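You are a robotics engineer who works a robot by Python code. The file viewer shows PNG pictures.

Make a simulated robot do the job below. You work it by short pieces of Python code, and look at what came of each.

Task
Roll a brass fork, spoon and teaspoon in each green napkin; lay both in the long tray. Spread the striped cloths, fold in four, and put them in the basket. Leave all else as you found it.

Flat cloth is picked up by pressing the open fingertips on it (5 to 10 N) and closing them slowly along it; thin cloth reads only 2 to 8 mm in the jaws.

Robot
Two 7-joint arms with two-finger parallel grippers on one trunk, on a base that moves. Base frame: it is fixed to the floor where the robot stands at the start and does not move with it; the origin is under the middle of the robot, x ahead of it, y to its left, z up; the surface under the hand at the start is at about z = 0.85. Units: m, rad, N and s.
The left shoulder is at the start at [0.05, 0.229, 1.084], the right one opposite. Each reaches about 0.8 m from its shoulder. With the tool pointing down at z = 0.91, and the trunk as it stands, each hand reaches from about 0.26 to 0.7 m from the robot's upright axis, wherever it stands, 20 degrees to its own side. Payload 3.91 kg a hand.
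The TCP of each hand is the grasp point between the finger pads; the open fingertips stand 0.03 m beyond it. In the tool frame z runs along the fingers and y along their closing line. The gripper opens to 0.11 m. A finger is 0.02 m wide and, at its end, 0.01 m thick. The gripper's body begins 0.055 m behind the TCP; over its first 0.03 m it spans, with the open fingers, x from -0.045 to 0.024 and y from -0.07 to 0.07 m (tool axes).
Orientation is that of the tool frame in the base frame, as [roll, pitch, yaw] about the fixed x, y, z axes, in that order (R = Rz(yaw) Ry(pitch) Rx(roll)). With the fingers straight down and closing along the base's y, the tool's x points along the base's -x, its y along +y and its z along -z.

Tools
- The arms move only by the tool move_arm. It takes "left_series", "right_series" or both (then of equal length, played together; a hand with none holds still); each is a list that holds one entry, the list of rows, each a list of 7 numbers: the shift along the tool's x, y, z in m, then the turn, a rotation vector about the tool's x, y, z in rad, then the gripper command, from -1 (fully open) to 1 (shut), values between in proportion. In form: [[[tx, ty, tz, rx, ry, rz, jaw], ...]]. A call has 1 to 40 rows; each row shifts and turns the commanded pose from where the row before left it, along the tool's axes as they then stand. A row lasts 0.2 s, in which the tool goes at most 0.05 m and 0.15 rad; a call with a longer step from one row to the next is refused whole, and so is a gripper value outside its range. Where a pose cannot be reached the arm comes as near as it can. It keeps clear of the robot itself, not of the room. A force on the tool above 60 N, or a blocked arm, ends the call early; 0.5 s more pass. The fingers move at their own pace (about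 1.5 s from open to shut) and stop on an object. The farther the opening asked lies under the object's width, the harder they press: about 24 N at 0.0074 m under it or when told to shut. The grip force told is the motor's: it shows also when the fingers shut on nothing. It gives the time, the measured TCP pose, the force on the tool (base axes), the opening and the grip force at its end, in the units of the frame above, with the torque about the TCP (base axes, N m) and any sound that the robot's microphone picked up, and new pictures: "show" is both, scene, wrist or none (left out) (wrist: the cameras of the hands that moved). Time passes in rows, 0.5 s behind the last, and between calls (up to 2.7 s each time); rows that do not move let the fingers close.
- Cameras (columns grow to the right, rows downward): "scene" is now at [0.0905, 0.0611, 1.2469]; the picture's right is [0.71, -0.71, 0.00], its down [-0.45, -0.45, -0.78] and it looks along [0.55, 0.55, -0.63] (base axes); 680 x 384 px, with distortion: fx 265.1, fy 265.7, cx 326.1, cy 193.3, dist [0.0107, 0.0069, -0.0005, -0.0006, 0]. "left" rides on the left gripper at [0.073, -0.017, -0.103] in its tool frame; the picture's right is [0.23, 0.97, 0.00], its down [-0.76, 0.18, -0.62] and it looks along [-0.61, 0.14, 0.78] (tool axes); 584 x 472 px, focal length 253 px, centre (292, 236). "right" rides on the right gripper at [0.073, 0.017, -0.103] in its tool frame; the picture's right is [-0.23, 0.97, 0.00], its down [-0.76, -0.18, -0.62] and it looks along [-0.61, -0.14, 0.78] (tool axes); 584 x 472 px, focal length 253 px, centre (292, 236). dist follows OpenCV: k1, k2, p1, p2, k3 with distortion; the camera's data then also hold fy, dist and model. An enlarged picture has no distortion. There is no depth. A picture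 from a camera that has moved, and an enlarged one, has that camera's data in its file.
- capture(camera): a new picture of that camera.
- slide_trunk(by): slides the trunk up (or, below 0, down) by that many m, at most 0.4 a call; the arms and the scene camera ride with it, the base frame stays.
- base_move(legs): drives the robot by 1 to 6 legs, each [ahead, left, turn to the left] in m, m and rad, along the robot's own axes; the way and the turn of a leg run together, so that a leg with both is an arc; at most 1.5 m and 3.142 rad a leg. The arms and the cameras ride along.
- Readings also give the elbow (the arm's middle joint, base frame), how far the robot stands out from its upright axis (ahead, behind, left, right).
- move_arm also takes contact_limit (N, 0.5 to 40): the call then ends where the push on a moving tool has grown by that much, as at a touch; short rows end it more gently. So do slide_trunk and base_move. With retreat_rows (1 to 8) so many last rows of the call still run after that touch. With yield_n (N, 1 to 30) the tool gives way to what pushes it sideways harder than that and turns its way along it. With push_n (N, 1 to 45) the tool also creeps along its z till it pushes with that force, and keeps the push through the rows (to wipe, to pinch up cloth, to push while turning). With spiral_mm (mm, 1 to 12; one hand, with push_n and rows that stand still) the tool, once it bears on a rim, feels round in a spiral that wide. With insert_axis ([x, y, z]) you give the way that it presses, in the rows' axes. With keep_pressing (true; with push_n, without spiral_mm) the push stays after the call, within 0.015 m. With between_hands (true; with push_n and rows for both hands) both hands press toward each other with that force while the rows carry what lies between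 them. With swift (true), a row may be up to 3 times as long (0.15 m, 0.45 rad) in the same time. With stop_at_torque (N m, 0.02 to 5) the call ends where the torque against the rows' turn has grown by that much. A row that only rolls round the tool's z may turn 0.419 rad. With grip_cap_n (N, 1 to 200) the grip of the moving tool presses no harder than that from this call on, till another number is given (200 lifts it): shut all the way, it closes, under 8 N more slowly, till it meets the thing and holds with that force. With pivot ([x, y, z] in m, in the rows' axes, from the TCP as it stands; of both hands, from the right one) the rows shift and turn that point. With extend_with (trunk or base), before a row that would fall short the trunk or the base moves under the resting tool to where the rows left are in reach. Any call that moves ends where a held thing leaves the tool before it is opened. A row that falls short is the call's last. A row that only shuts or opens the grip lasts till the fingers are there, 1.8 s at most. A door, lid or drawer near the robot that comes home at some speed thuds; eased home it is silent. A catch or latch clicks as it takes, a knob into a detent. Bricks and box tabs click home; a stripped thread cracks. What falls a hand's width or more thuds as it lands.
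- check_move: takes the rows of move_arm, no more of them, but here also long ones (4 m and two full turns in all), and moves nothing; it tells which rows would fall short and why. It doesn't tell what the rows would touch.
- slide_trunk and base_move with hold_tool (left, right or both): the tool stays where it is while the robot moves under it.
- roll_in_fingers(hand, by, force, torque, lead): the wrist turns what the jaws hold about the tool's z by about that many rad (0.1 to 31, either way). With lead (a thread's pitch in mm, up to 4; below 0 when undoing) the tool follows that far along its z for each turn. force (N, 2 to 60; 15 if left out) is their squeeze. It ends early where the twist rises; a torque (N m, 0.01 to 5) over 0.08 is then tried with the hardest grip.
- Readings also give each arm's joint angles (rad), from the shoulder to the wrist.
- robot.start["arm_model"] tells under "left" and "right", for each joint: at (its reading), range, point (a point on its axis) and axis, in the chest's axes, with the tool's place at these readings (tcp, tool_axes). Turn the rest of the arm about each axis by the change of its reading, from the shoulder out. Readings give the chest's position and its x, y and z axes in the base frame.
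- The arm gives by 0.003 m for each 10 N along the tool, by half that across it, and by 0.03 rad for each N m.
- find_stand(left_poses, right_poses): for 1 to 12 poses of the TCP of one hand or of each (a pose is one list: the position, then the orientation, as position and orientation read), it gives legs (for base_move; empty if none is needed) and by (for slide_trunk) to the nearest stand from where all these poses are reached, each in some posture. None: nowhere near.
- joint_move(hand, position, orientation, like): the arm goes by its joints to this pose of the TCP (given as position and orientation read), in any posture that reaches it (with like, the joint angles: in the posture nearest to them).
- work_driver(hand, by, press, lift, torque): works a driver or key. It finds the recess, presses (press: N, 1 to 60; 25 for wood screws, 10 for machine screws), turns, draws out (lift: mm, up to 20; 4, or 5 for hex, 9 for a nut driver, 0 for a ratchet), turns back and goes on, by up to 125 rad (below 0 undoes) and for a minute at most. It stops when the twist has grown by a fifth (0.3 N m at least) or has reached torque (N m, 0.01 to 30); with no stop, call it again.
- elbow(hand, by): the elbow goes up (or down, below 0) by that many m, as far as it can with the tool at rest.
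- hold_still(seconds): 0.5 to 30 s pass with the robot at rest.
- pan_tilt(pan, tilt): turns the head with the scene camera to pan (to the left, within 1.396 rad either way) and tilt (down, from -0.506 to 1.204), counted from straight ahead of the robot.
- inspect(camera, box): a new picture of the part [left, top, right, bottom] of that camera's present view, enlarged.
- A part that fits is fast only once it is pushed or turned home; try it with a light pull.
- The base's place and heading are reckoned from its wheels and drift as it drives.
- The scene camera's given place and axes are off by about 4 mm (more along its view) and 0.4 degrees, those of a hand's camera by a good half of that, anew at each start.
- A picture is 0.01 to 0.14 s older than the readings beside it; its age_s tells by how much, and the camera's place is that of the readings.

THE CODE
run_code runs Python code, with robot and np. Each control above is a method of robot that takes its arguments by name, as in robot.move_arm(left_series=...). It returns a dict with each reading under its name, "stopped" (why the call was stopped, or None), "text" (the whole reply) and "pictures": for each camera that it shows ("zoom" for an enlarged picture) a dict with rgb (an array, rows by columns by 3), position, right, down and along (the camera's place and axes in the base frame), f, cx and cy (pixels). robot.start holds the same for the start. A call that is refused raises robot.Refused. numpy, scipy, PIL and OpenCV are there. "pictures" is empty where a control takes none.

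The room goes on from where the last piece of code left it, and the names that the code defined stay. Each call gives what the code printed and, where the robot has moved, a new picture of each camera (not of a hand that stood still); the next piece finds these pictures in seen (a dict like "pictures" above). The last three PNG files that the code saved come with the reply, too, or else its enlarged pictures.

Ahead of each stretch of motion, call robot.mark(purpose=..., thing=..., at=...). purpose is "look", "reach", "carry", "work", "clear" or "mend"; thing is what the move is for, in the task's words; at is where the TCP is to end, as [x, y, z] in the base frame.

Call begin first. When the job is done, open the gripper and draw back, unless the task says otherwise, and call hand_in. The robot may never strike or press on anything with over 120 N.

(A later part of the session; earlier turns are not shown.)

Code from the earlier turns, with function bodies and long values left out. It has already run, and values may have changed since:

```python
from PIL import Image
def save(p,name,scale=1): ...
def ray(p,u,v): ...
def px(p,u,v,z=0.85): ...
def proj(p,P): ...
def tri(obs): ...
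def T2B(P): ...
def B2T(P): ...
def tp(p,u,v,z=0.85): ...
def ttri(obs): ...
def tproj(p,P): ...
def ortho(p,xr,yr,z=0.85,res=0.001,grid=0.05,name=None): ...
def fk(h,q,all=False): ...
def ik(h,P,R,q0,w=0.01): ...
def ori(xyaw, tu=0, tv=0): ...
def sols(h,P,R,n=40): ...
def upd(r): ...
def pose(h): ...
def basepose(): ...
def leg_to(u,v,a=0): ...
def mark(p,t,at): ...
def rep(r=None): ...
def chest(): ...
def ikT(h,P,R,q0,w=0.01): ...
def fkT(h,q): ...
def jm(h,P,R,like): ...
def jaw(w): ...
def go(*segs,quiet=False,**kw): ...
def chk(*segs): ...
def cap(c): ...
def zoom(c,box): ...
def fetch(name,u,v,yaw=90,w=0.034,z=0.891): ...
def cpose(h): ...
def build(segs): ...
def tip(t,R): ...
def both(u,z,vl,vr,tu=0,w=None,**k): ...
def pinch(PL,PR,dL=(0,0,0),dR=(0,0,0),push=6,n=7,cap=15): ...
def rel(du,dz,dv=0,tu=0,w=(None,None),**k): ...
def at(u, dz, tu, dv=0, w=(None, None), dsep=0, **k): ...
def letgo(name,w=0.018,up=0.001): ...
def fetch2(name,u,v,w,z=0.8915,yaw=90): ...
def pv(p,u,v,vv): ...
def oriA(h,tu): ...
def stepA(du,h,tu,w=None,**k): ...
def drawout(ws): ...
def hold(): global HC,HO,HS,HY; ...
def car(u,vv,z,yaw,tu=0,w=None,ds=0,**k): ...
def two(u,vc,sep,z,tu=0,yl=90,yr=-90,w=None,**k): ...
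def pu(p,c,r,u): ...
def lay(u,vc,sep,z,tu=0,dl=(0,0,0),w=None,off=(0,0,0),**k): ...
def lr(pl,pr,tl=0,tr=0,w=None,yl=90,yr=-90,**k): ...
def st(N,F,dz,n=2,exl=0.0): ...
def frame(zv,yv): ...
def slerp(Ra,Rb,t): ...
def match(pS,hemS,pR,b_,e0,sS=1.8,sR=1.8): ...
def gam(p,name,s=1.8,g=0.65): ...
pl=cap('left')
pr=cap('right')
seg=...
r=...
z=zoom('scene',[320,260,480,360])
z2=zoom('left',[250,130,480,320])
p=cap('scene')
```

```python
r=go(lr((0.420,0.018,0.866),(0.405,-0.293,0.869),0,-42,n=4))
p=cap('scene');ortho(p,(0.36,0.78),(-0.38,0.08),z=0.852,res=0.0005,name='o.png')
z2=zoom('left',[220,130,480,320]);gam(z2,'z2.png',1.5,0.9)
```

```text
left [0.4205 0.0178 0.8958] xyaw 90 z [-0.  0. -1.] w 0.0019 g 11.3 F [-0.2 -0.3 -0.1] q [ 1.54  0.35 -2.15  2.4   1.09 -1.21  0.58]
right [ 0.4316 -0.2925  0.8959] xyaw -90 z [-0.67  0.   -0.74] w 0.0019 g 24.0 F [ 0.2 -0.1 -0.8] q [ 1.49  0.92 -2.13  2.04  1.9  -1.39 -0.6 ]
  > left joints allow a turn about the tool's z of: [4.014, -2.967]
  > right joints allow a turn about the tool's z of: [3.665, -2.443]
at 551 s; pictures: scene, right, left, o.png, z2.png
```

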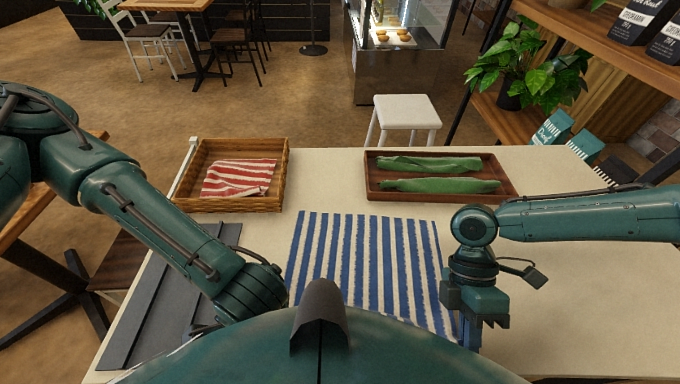

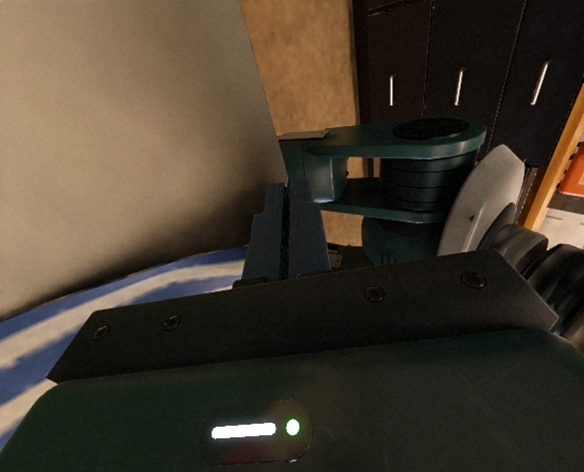

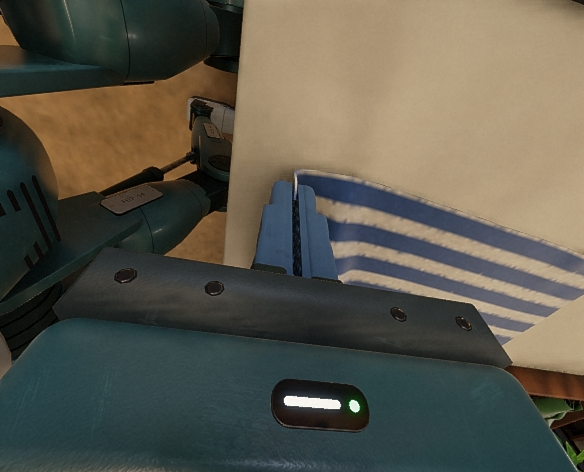

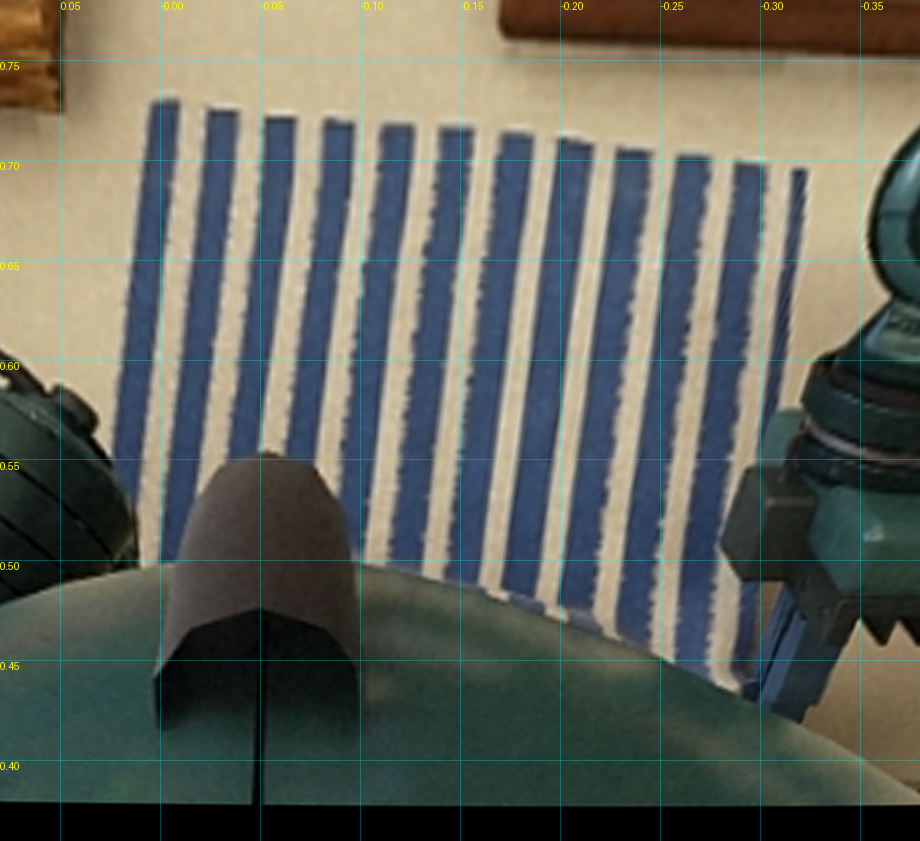

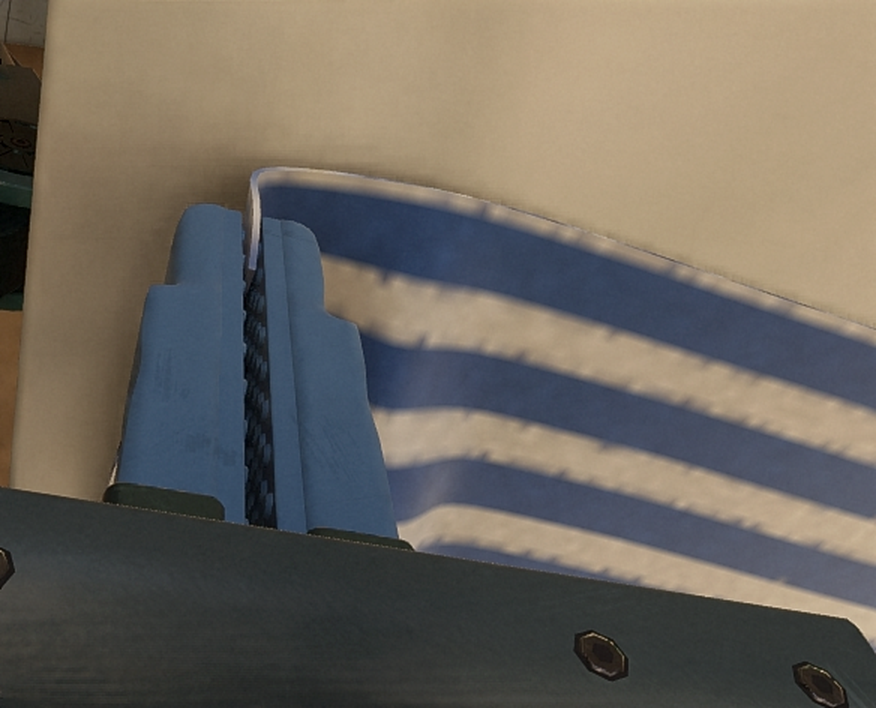

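```python
mark('clear','blue striped cloth',(0.56,0.0,1.0))
YL,YR=84,-96
seg=[lr((0.418,0.018,0.866),(0.405,-0.294,0.871),0,-42,w=0.018,n=2),
     lr((0.400,0.028,0.866),(0.403,-0.330,0.873),-3,-42,w=0.02,n=3),
     lr((0.405,0.040,0.905),(0.415,-0.345,0.915),-8,-32,w=0.03,n=2),
     lr((0.560,0.000,0.975),(0.535,-0.290,0.975),0,0,w=0.056,yl=YL,yr=YR,n=6)]
r=chk(*seg)
if 'every row' in r['text']:
    r=go(*seg)
    p=cap('scene');save(p,'s.png',2)
    gam(cap('left'),'l.png',1.5,0.8);gam(cap('right'),'r.png',1.5,0.8)
```

```text
13 every row is in reach
left [ 0.5595 -0.001   1.0048] xyaw 84 z [-0.    0.01 -1.  ] w 0.0559 g 0.1 F [-0.1 -0.1  0.1] q [ 1.83  0.44 -1.92  2.07  1.67 -1.26 -0.1 ]
right [ 0.5406 -0.2893  1.009 ] xyaw -96 z [ 0.  0. -1.] w 0.0555 g 0.1 F [ 0.1 -0.1 -0.7] q [ 1.82  1.09 -1.94  2.31  1.56 -1.39 -0.28]
  > left joints allow a turn about the tool's z of: [2.793, -3.142]
  > right joints allow a turn about the tool's z of: [3.142, -2.618]
at 554 s; pictures: scene, right, left, s.png, l.png, r.png
```

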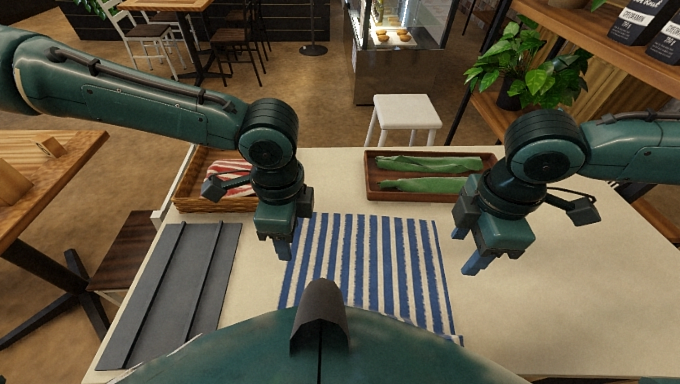

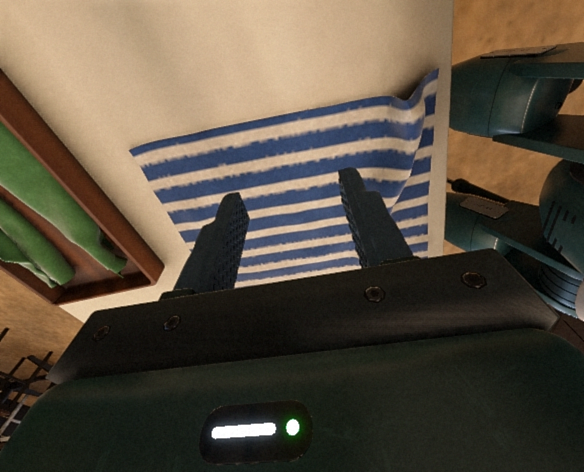

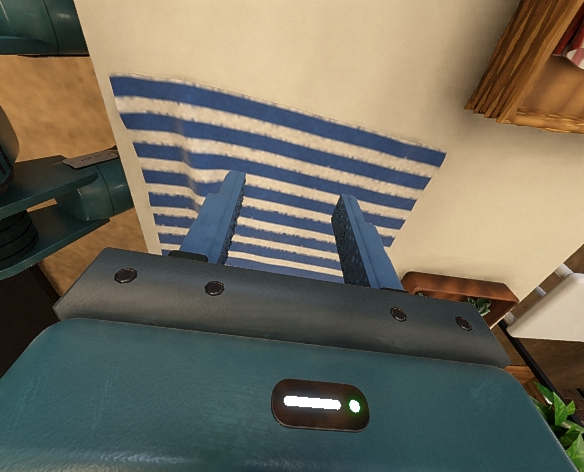

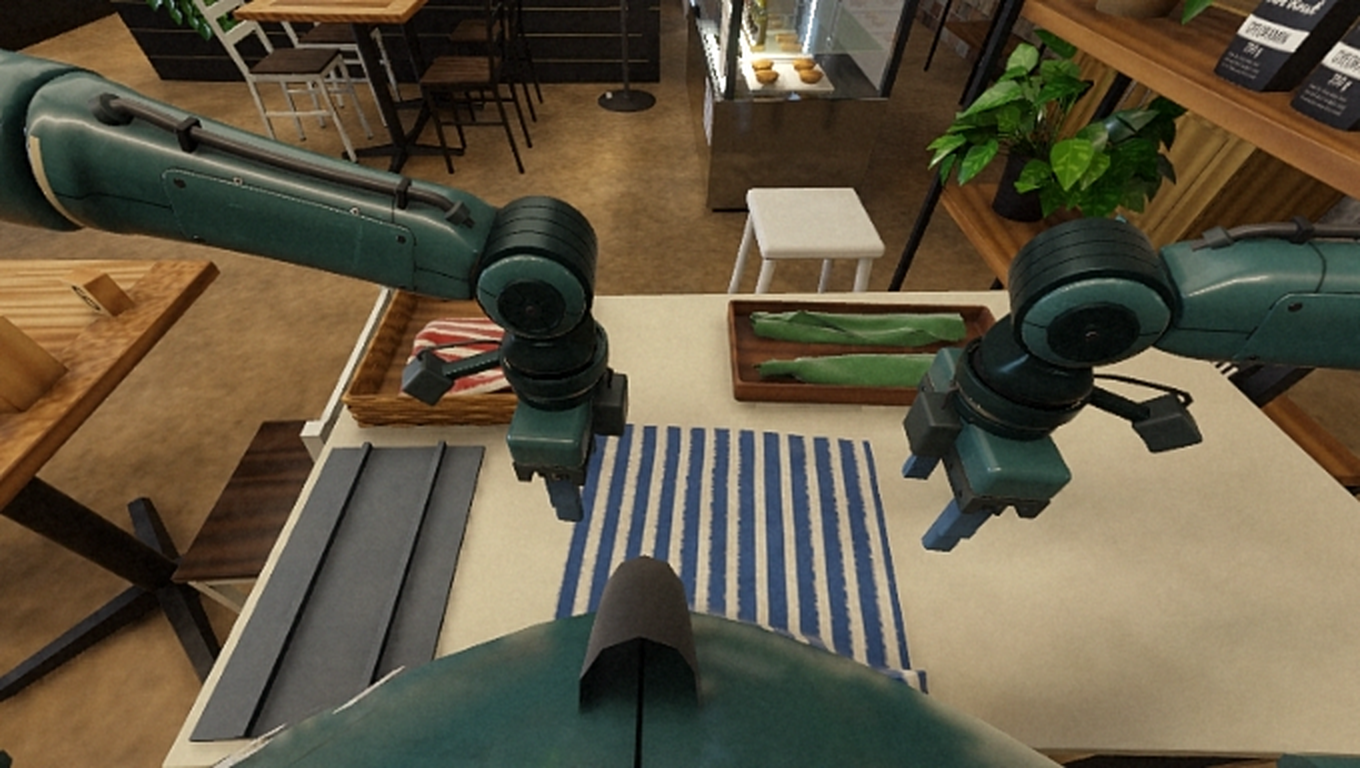

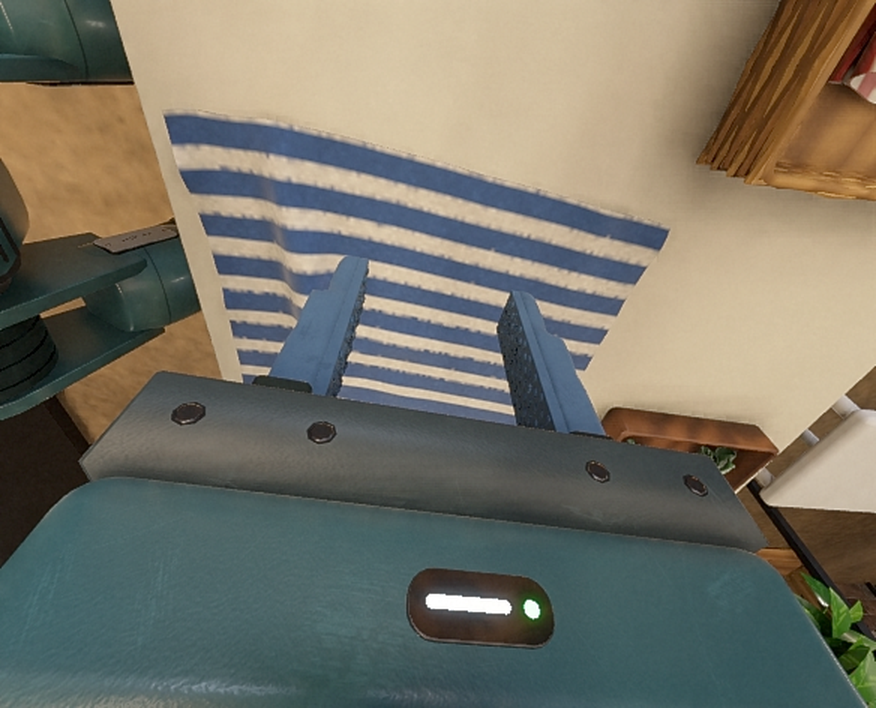

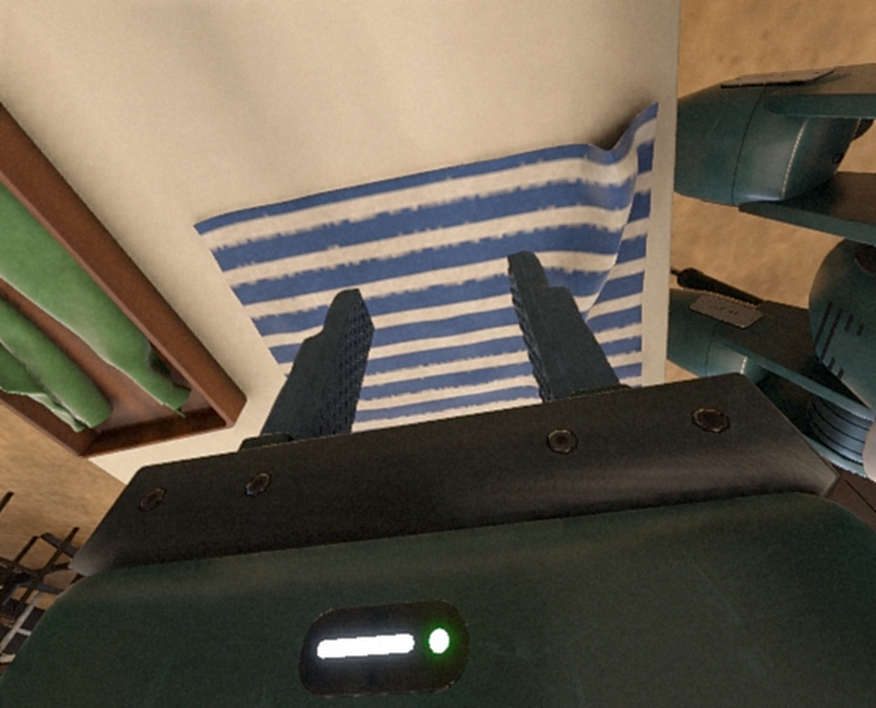

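```python
pl=cap('left');pr=cap('right')
a=ortho(pl,(0.36,0.76),(-0.2,0.08),z=0.852,res=0.0006);b=ortho(pr,(0.36,0.76),(-0.36,-0.08),z=0.852,res=0.0006)
Image.fromarray(np.hstack([a,b])).save('o.png')
z2=zoom('right',[340,50,470,260]);gam(z2,'z2.png',1.8,0.85)
z=zoom('scene',[360,290,480,365]);save(z,'z.png',1.5)
```

```text
at 554 s; pictures: o.png, z2.png, z.png
```

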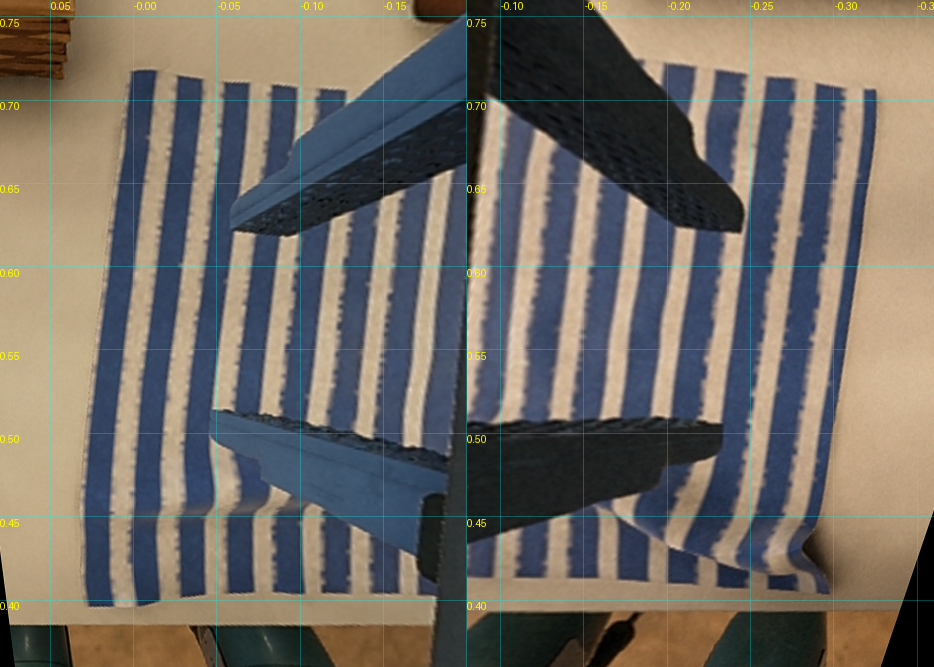

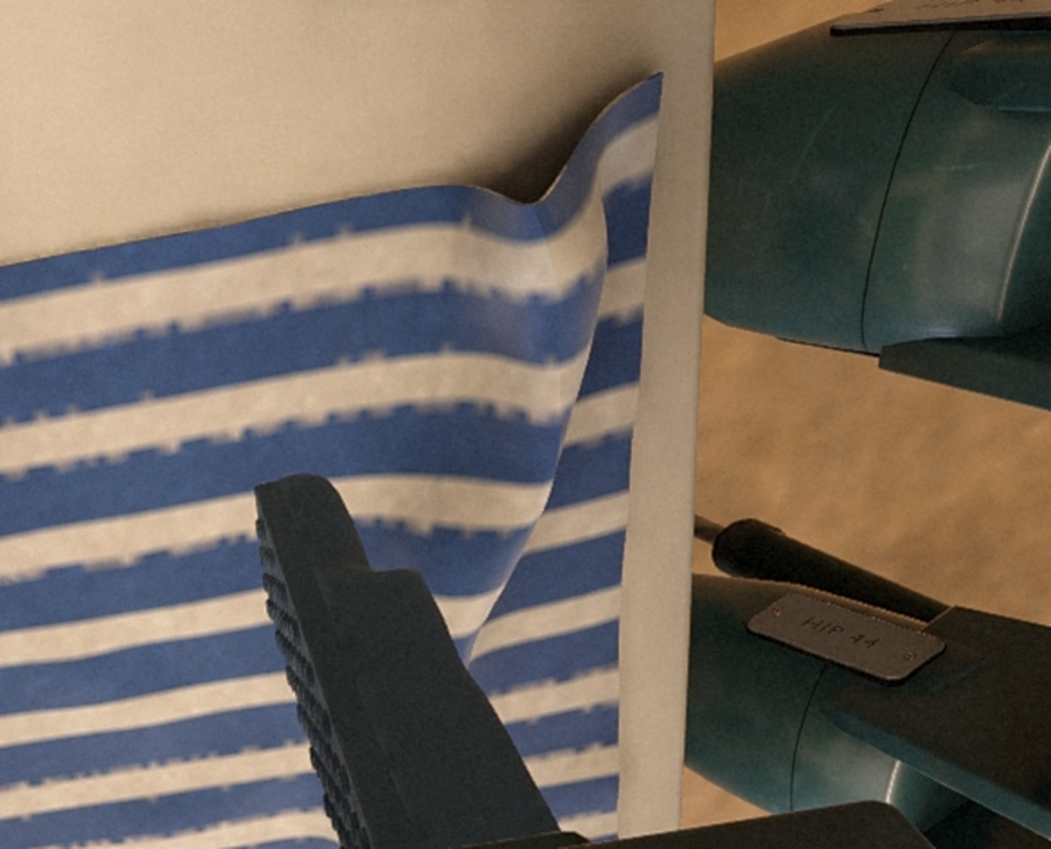

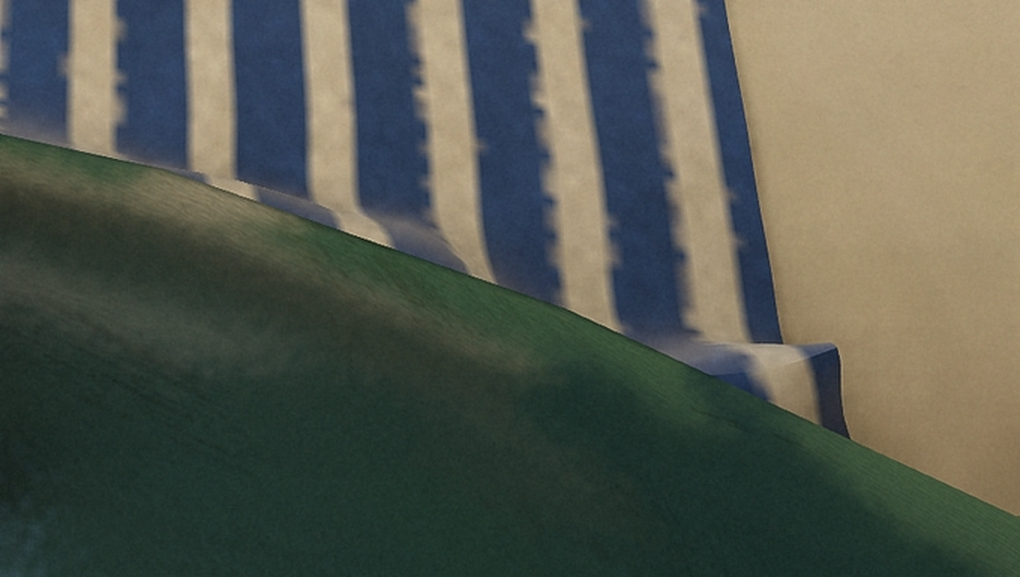

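```python
mark('work','blue striped cloth (smooth it flat)',(0.68,-0.15,0.885))
RL,RR=ori(YL),ori(YR)
PL=np.array([0.668,-0.016,0.885]);PR=np.array([0.658,-0.297,0.889])
up=np.array([0,0,0.02])
seg=[dict(L=(PL+up+[-0.01,0,0],RL,0.056),R=(PR+up+[-0.01,0,0],RR,0.056),n=4),dict(L=(PL,),R=(PR,),n=2)]
r=chk(*seg)
if 'every row' in r['text']:
    go(*seg,quiet=True)
    r=go(dict(L=(None,),R=(None,),n=4),push_n=3)
    a,_=cpose('left');b,_=cpose('right')
    r=go(dict(L=(a+[0.014,0,0],),R=(b+[0.032,-0.002,0],),n=4),push_n=3)
    gam(cap('left'),'l.png',1.5,0.8);gam(cap('right'),'r.png',1.5,0.8)
    p=cap('scene');save(p,'s.png',2)
```

```text
6 every row is in reach
left [ 0.6678 -0.017   0.8797] xyaw 84 z [ 0. -0. -1.] w 0.0559 g 0.0 F [-0.2  0.2  0. ] q [ 1.53  0.27 -2.01  1.5   1.56 -1.11 -0.43]
right [ 0.6583 -0.2982  0.8855] xyaw -96 z [ 0.  0. -1.] w 0.0555 g 0.1 F [-1.  -1.   4.6] q [ 1.54  0.81 -2.    1.72  1.47 -1.12 -0.53]
  > left joints allow a turn about the tool's z of: [2.443, -3.316]
  > right joints allow a turn about the tool's z of: [3.491, -2.443]
left [ 0.6815 -0.0163  0.8779] xyaw 84 z [ 0. -0. -1.] w 0.0559 g 0.3 F [-1.1  0.2  3.6] q [ 1.51  0.26 -2.    1.44  1.58 -1.12 -0.48]
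right [ 0.6892 -0.2997  0.8857] xyaw -96 z [ 0. -0. -1.] w 0.0555 g 0.0 F [-1.4 -0.3  3.9] q [ 1.52  0.75 -1.97  1.58  1.52 -1.13 -0.62]
  > left joints allow a turn about the tool's z of: [2.443, -3.491]
  > right joints allow a turn about the tool's z of: [3.665, -2.269]
at 558 s; pictures: scene, right, left, l.png, r.png, s.png
```

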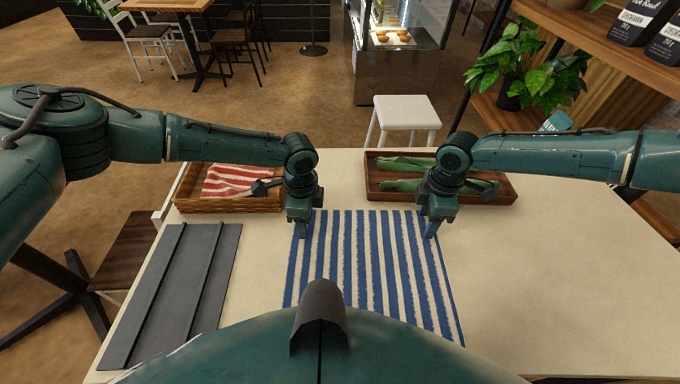

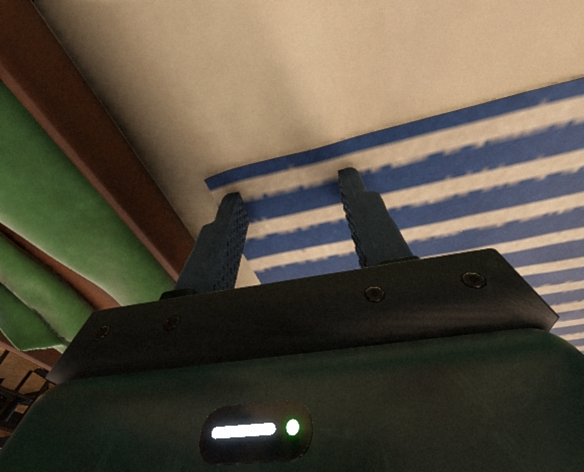

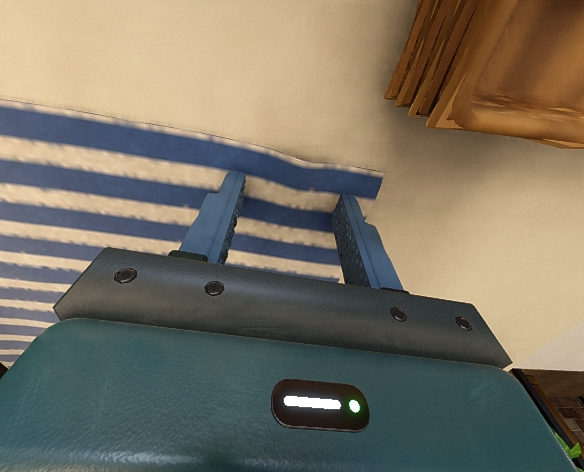

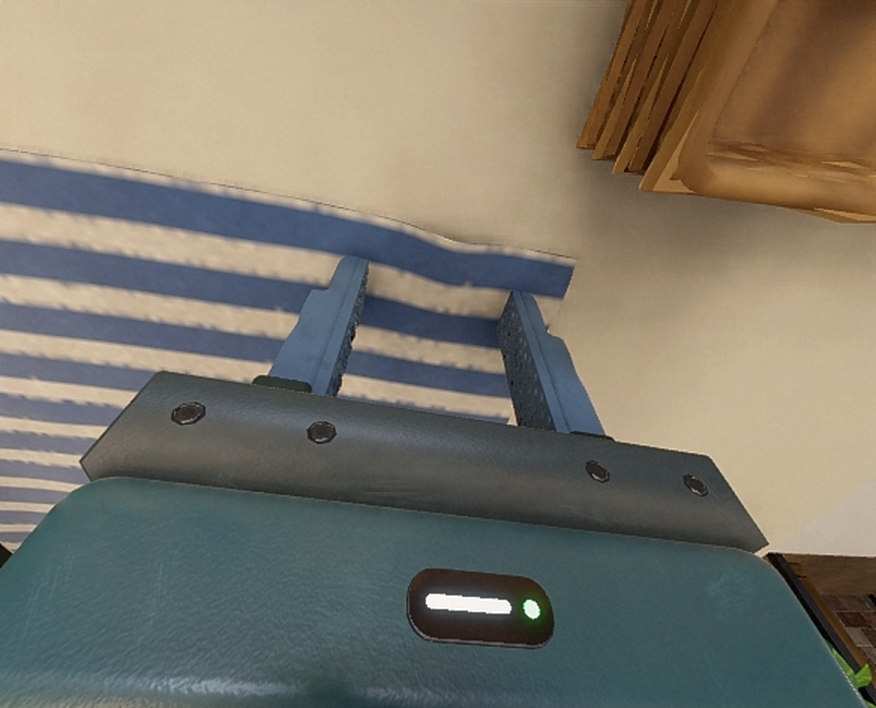

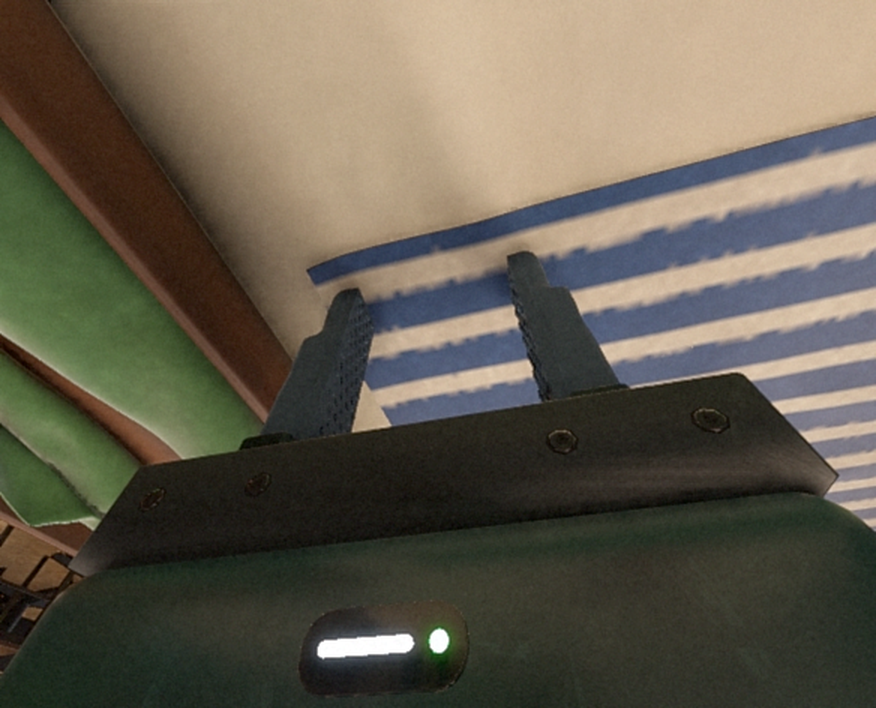

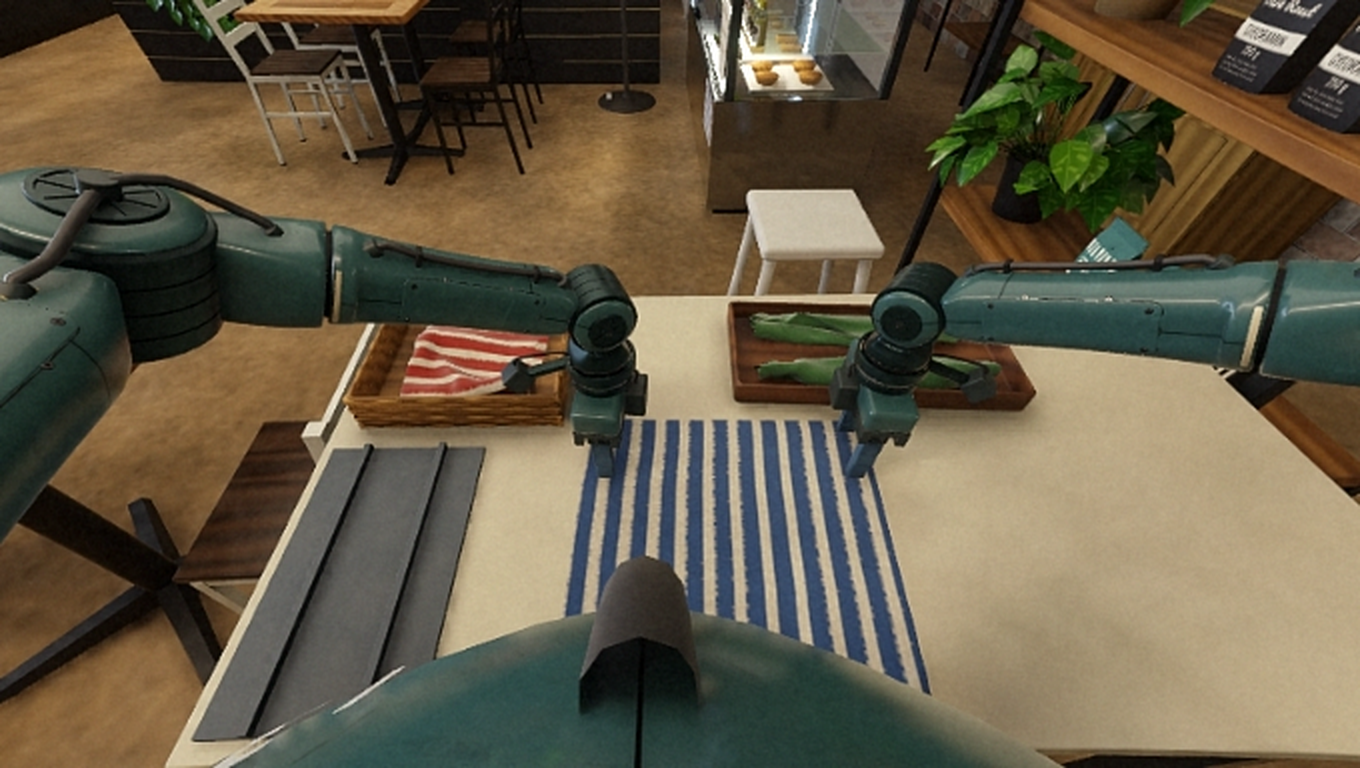

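```python
mark('reach','blue striped cloth (middle of both side hems)',(0.568,-0.15,0.89))
YL,YR=88,-92
RL,RR=ori(YL),ori(YR)
a,_=cpose('left');b,_=cpose('right')
seg=[dict(L=(a+[-0.002,0,0.03],),R=(b+[-0.002,0,0.03],),n=2),
     dict(L=(np.array([0.568,-0.003,0.985]),RL,0.056),R=(np.array([0.568,-0.295,0.989]),RR,0.056),n=4)]
r=go(*seg)
pl=cap('left');pr=cap('right')
a=ortho(pl,(0.36,0.76),(-0.2,0.08),z=0.852,res=0.0006);b=ortho(pr,(0.36,0.76),(-0.36,-0.08),z=0.852,res=0.0006)
Image.fromarray(np.hstack([a,b])).save('o.png')
p=cap('scene');ortho(p,(0.36,0.78),(-0.38,0.08),z=0.852,res=0.0005,name='o2.png')
```

```text
left [ 0.569  -0.0021  0.9854] xyaw 88 z [ 0.  0. -1.] w 0.0559 g 0.1 F [-0.4 -0.3 -0.3] q [ 1.75  0.44 -1.93  2.03  1.6  -1.25 -0.04]
right [ 0.5684 -0.2954  0.989 ] xyaw -92 z [ 0.  0. -1.] w 0.0555 g 0.0 F [-0.4 -0.1 -0.8] q [ 1.76  1.05 -1.95  2.19  1.52 -1.34 -0.42]
  > left joints allow a turn about the tool's z of: [2.967, -2.967]
  > right joints allow a turn about the tool's z of: [3.316, -2.443]
at 560 s; pictures: scene, right, left, o.png, o2.png
```

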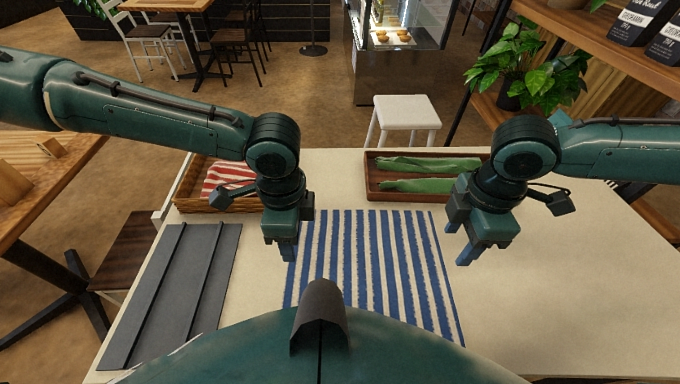

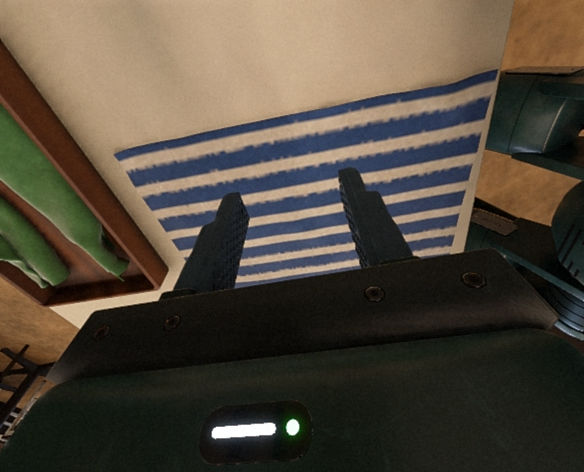

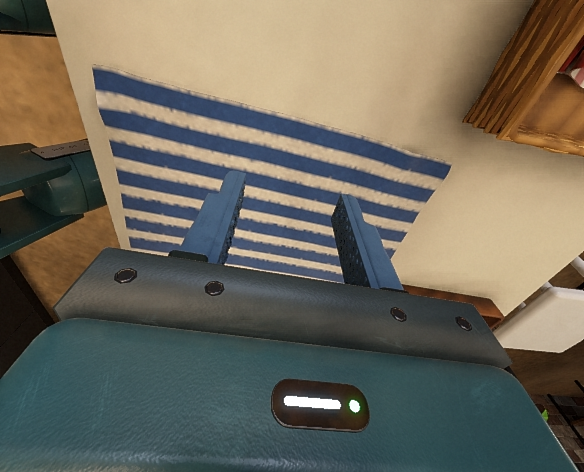

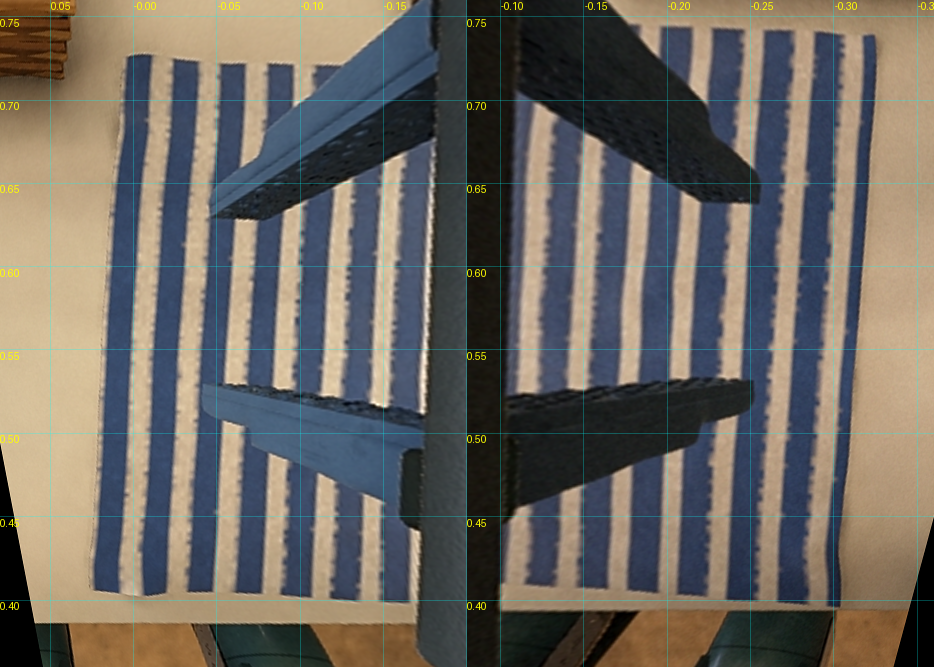

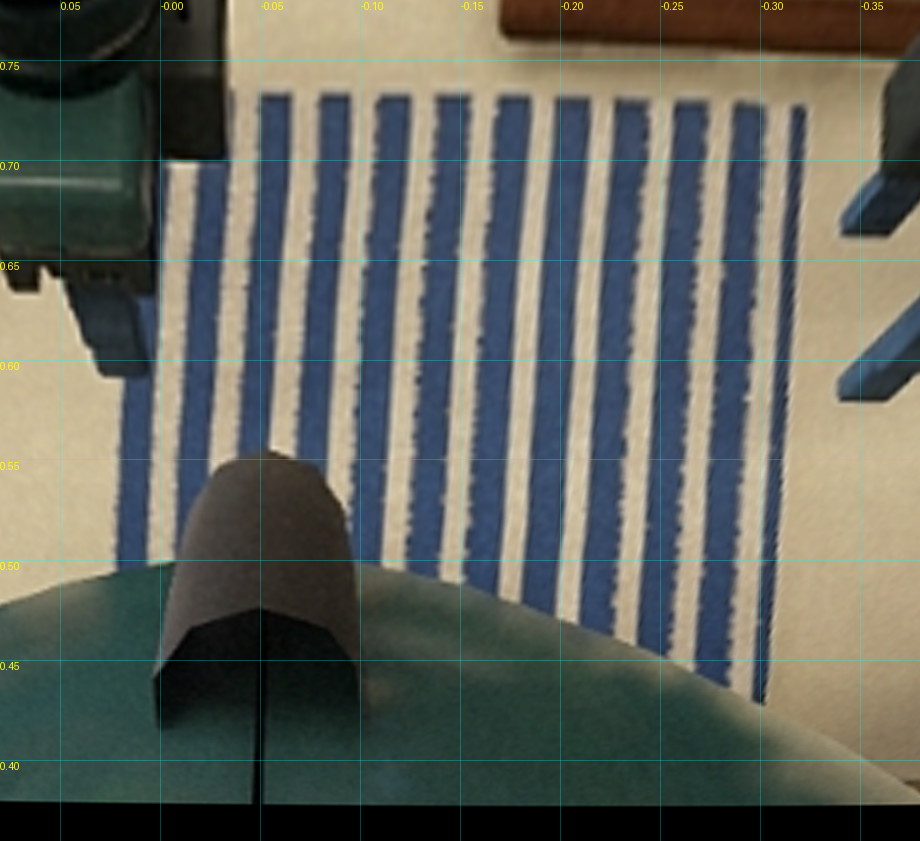

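```python
YL,YR=87,-93
RL,RR=ori(YL),ori(YR)
PL=np.array([0.566,-0.009,0.883]);PR=np.array([0.567,-0.286,0.889])
go(dict(L=(PL+[0,0,0.015],RL,0.056),R=(PR+[0,0,0.015],RR,0.056),n=3),quiet=True)
r=pinch(PL,PR,push=8,n=15,cap=22)
gam(cap('left'),'l.png',1.5,0.8);gam(cap('right'),'r.png',1.5,0.8)
p=cap('scene');save(p,'s.png',2)
```

```text
left [ 0.5666 -0.0096  0.879 ] xyaw 87 z [ 0. -0. -1.] w 0.0022 g 24.4 F [ 0.2 -0.1  6.1] q [ 1.55  0.35 -2.06  1.91  1.37 -1.1  -0.01]
right [ 0.5677 -0.285   0.8842] xyaw -93 z [-0. -0. -1.] w 0.0022 g 24.5 F [-1.6  0.4  9.7] q [ 1.53  0.94 -2.05  2.08  1.28 -1.14 -0.32]
  > left joints allow a turn about the tool's z of: [2.967, -3.142]
  > right joints allow a turn about the tool's z of: [3.316, -2.793]
at 570 s; pictures: scene, right, left, l.png, r.png, s.png
```

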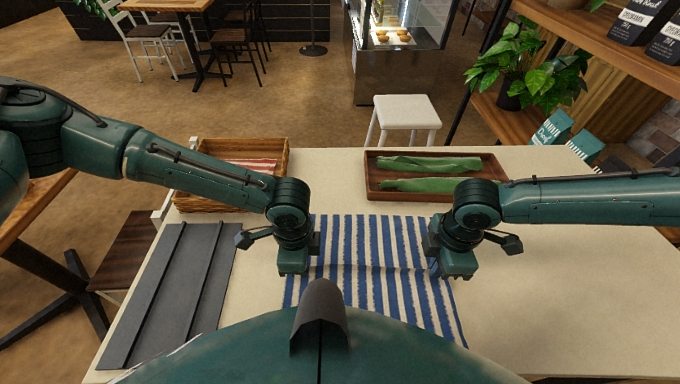

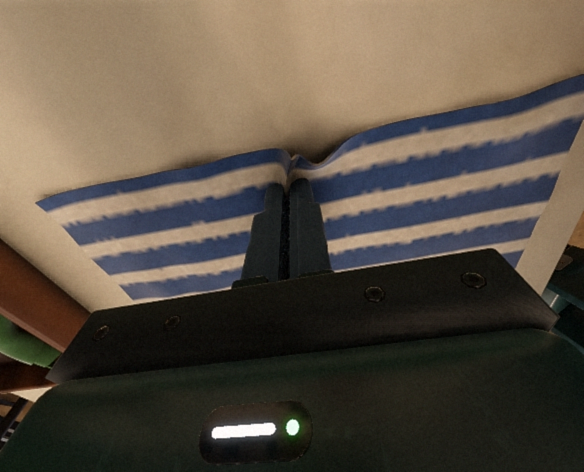

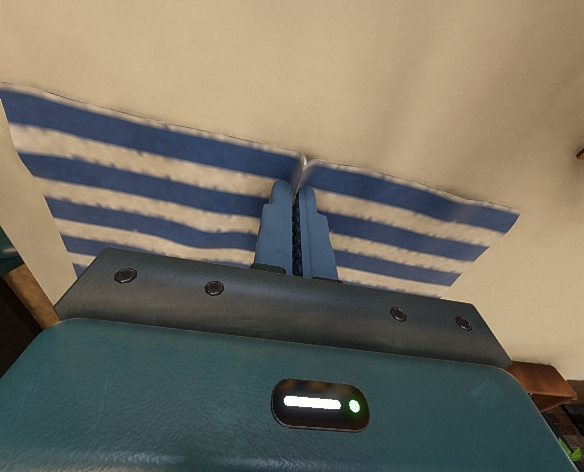

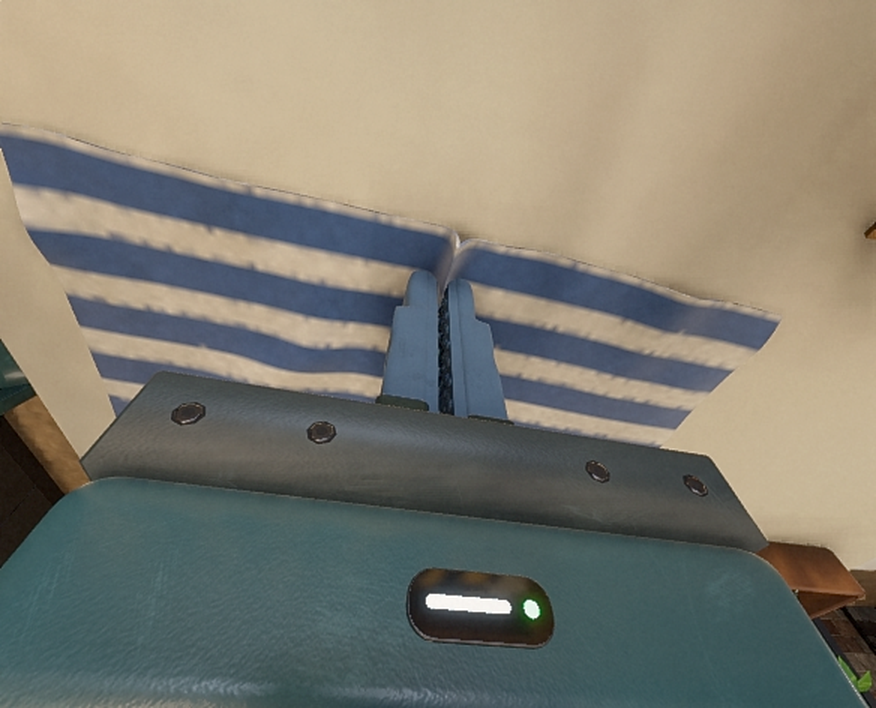

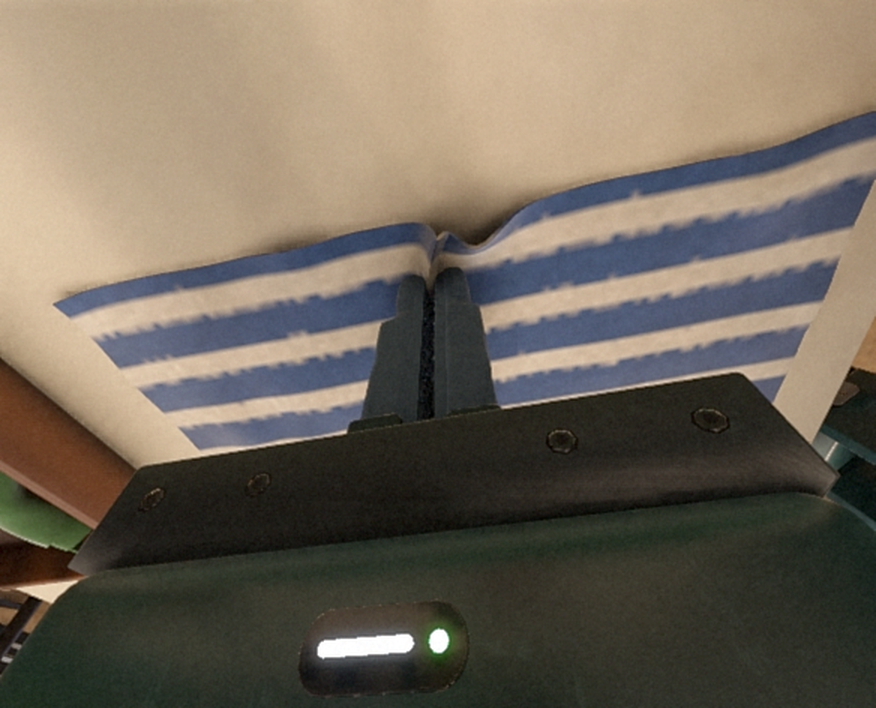

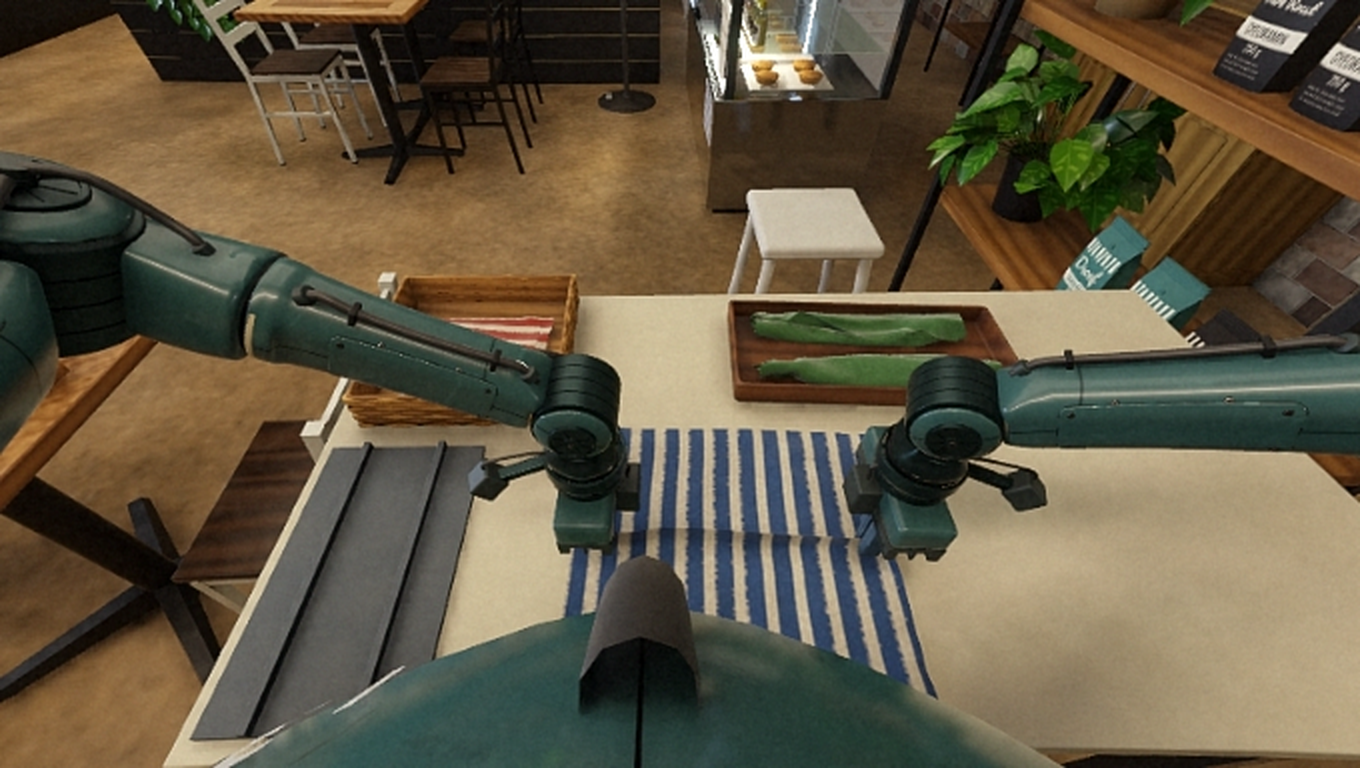

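```python
pl=cap('left');pr=cap('right')
print('L',tp(pl,0,84,0.85),tp(pl,519,213,0.85));print('R',tp(pr,36,203,0.855),tp(pr,584,75,0.855))
hold()
mark('work','blue striped cloth (first fold)',(0.68,-0.15,0.90))
r=go(car(HC[0],HC[1],0.858,HY,n=1),car(0.562,HC[1],0.90,HY,ds=0.001,n=3),car(0.535,HC[1],1.012,HY,ds=0.003,n=6))
gam(cap('left'),'l.png',1.5,0.8);gam(cap('right'),'r.png',1.5,0.8)
p=cap('scene');save(p,'s.png',2)
```

```text
L [0.4277 0.0241 0.85  ] [0.7077 0.0045 0.85  ]
R [ 0.718  -0.3228  0.855 ] [ 0.4252 -0.3068  0.855 ]
centre [ 0.5642 -0.1474  0.8496] sep 0.27530199427663 yaw -1.0570555398187669
left [ 0.5377 -0.0077  1.0411] xyaw 89 z [-0.  0. -1.] w 0.0022 g 24.1 F [-0.2  0.1 -0.1] q [ 1.85  0.45 -1.81  2.13  1.73 -1.34  0.04]
right [ 0.5378 -0.2866  1.0455] xyaw -91 z [ 0. -0. -1.] w 0.0022 g 23.5 F [ 0.1  0.3 -0.7] q [ 1.87  1.1  -1.85  2.32  1.66 -1.47 -0.36]
  > left joints allow a turn about the tool's z of: [2.967, -3.665]
  > right joints allow a turn about the tool's z of: [3.316, -2.618]
at 573 s; pictures: scene, right, left, l.png, r.png, s.png
```

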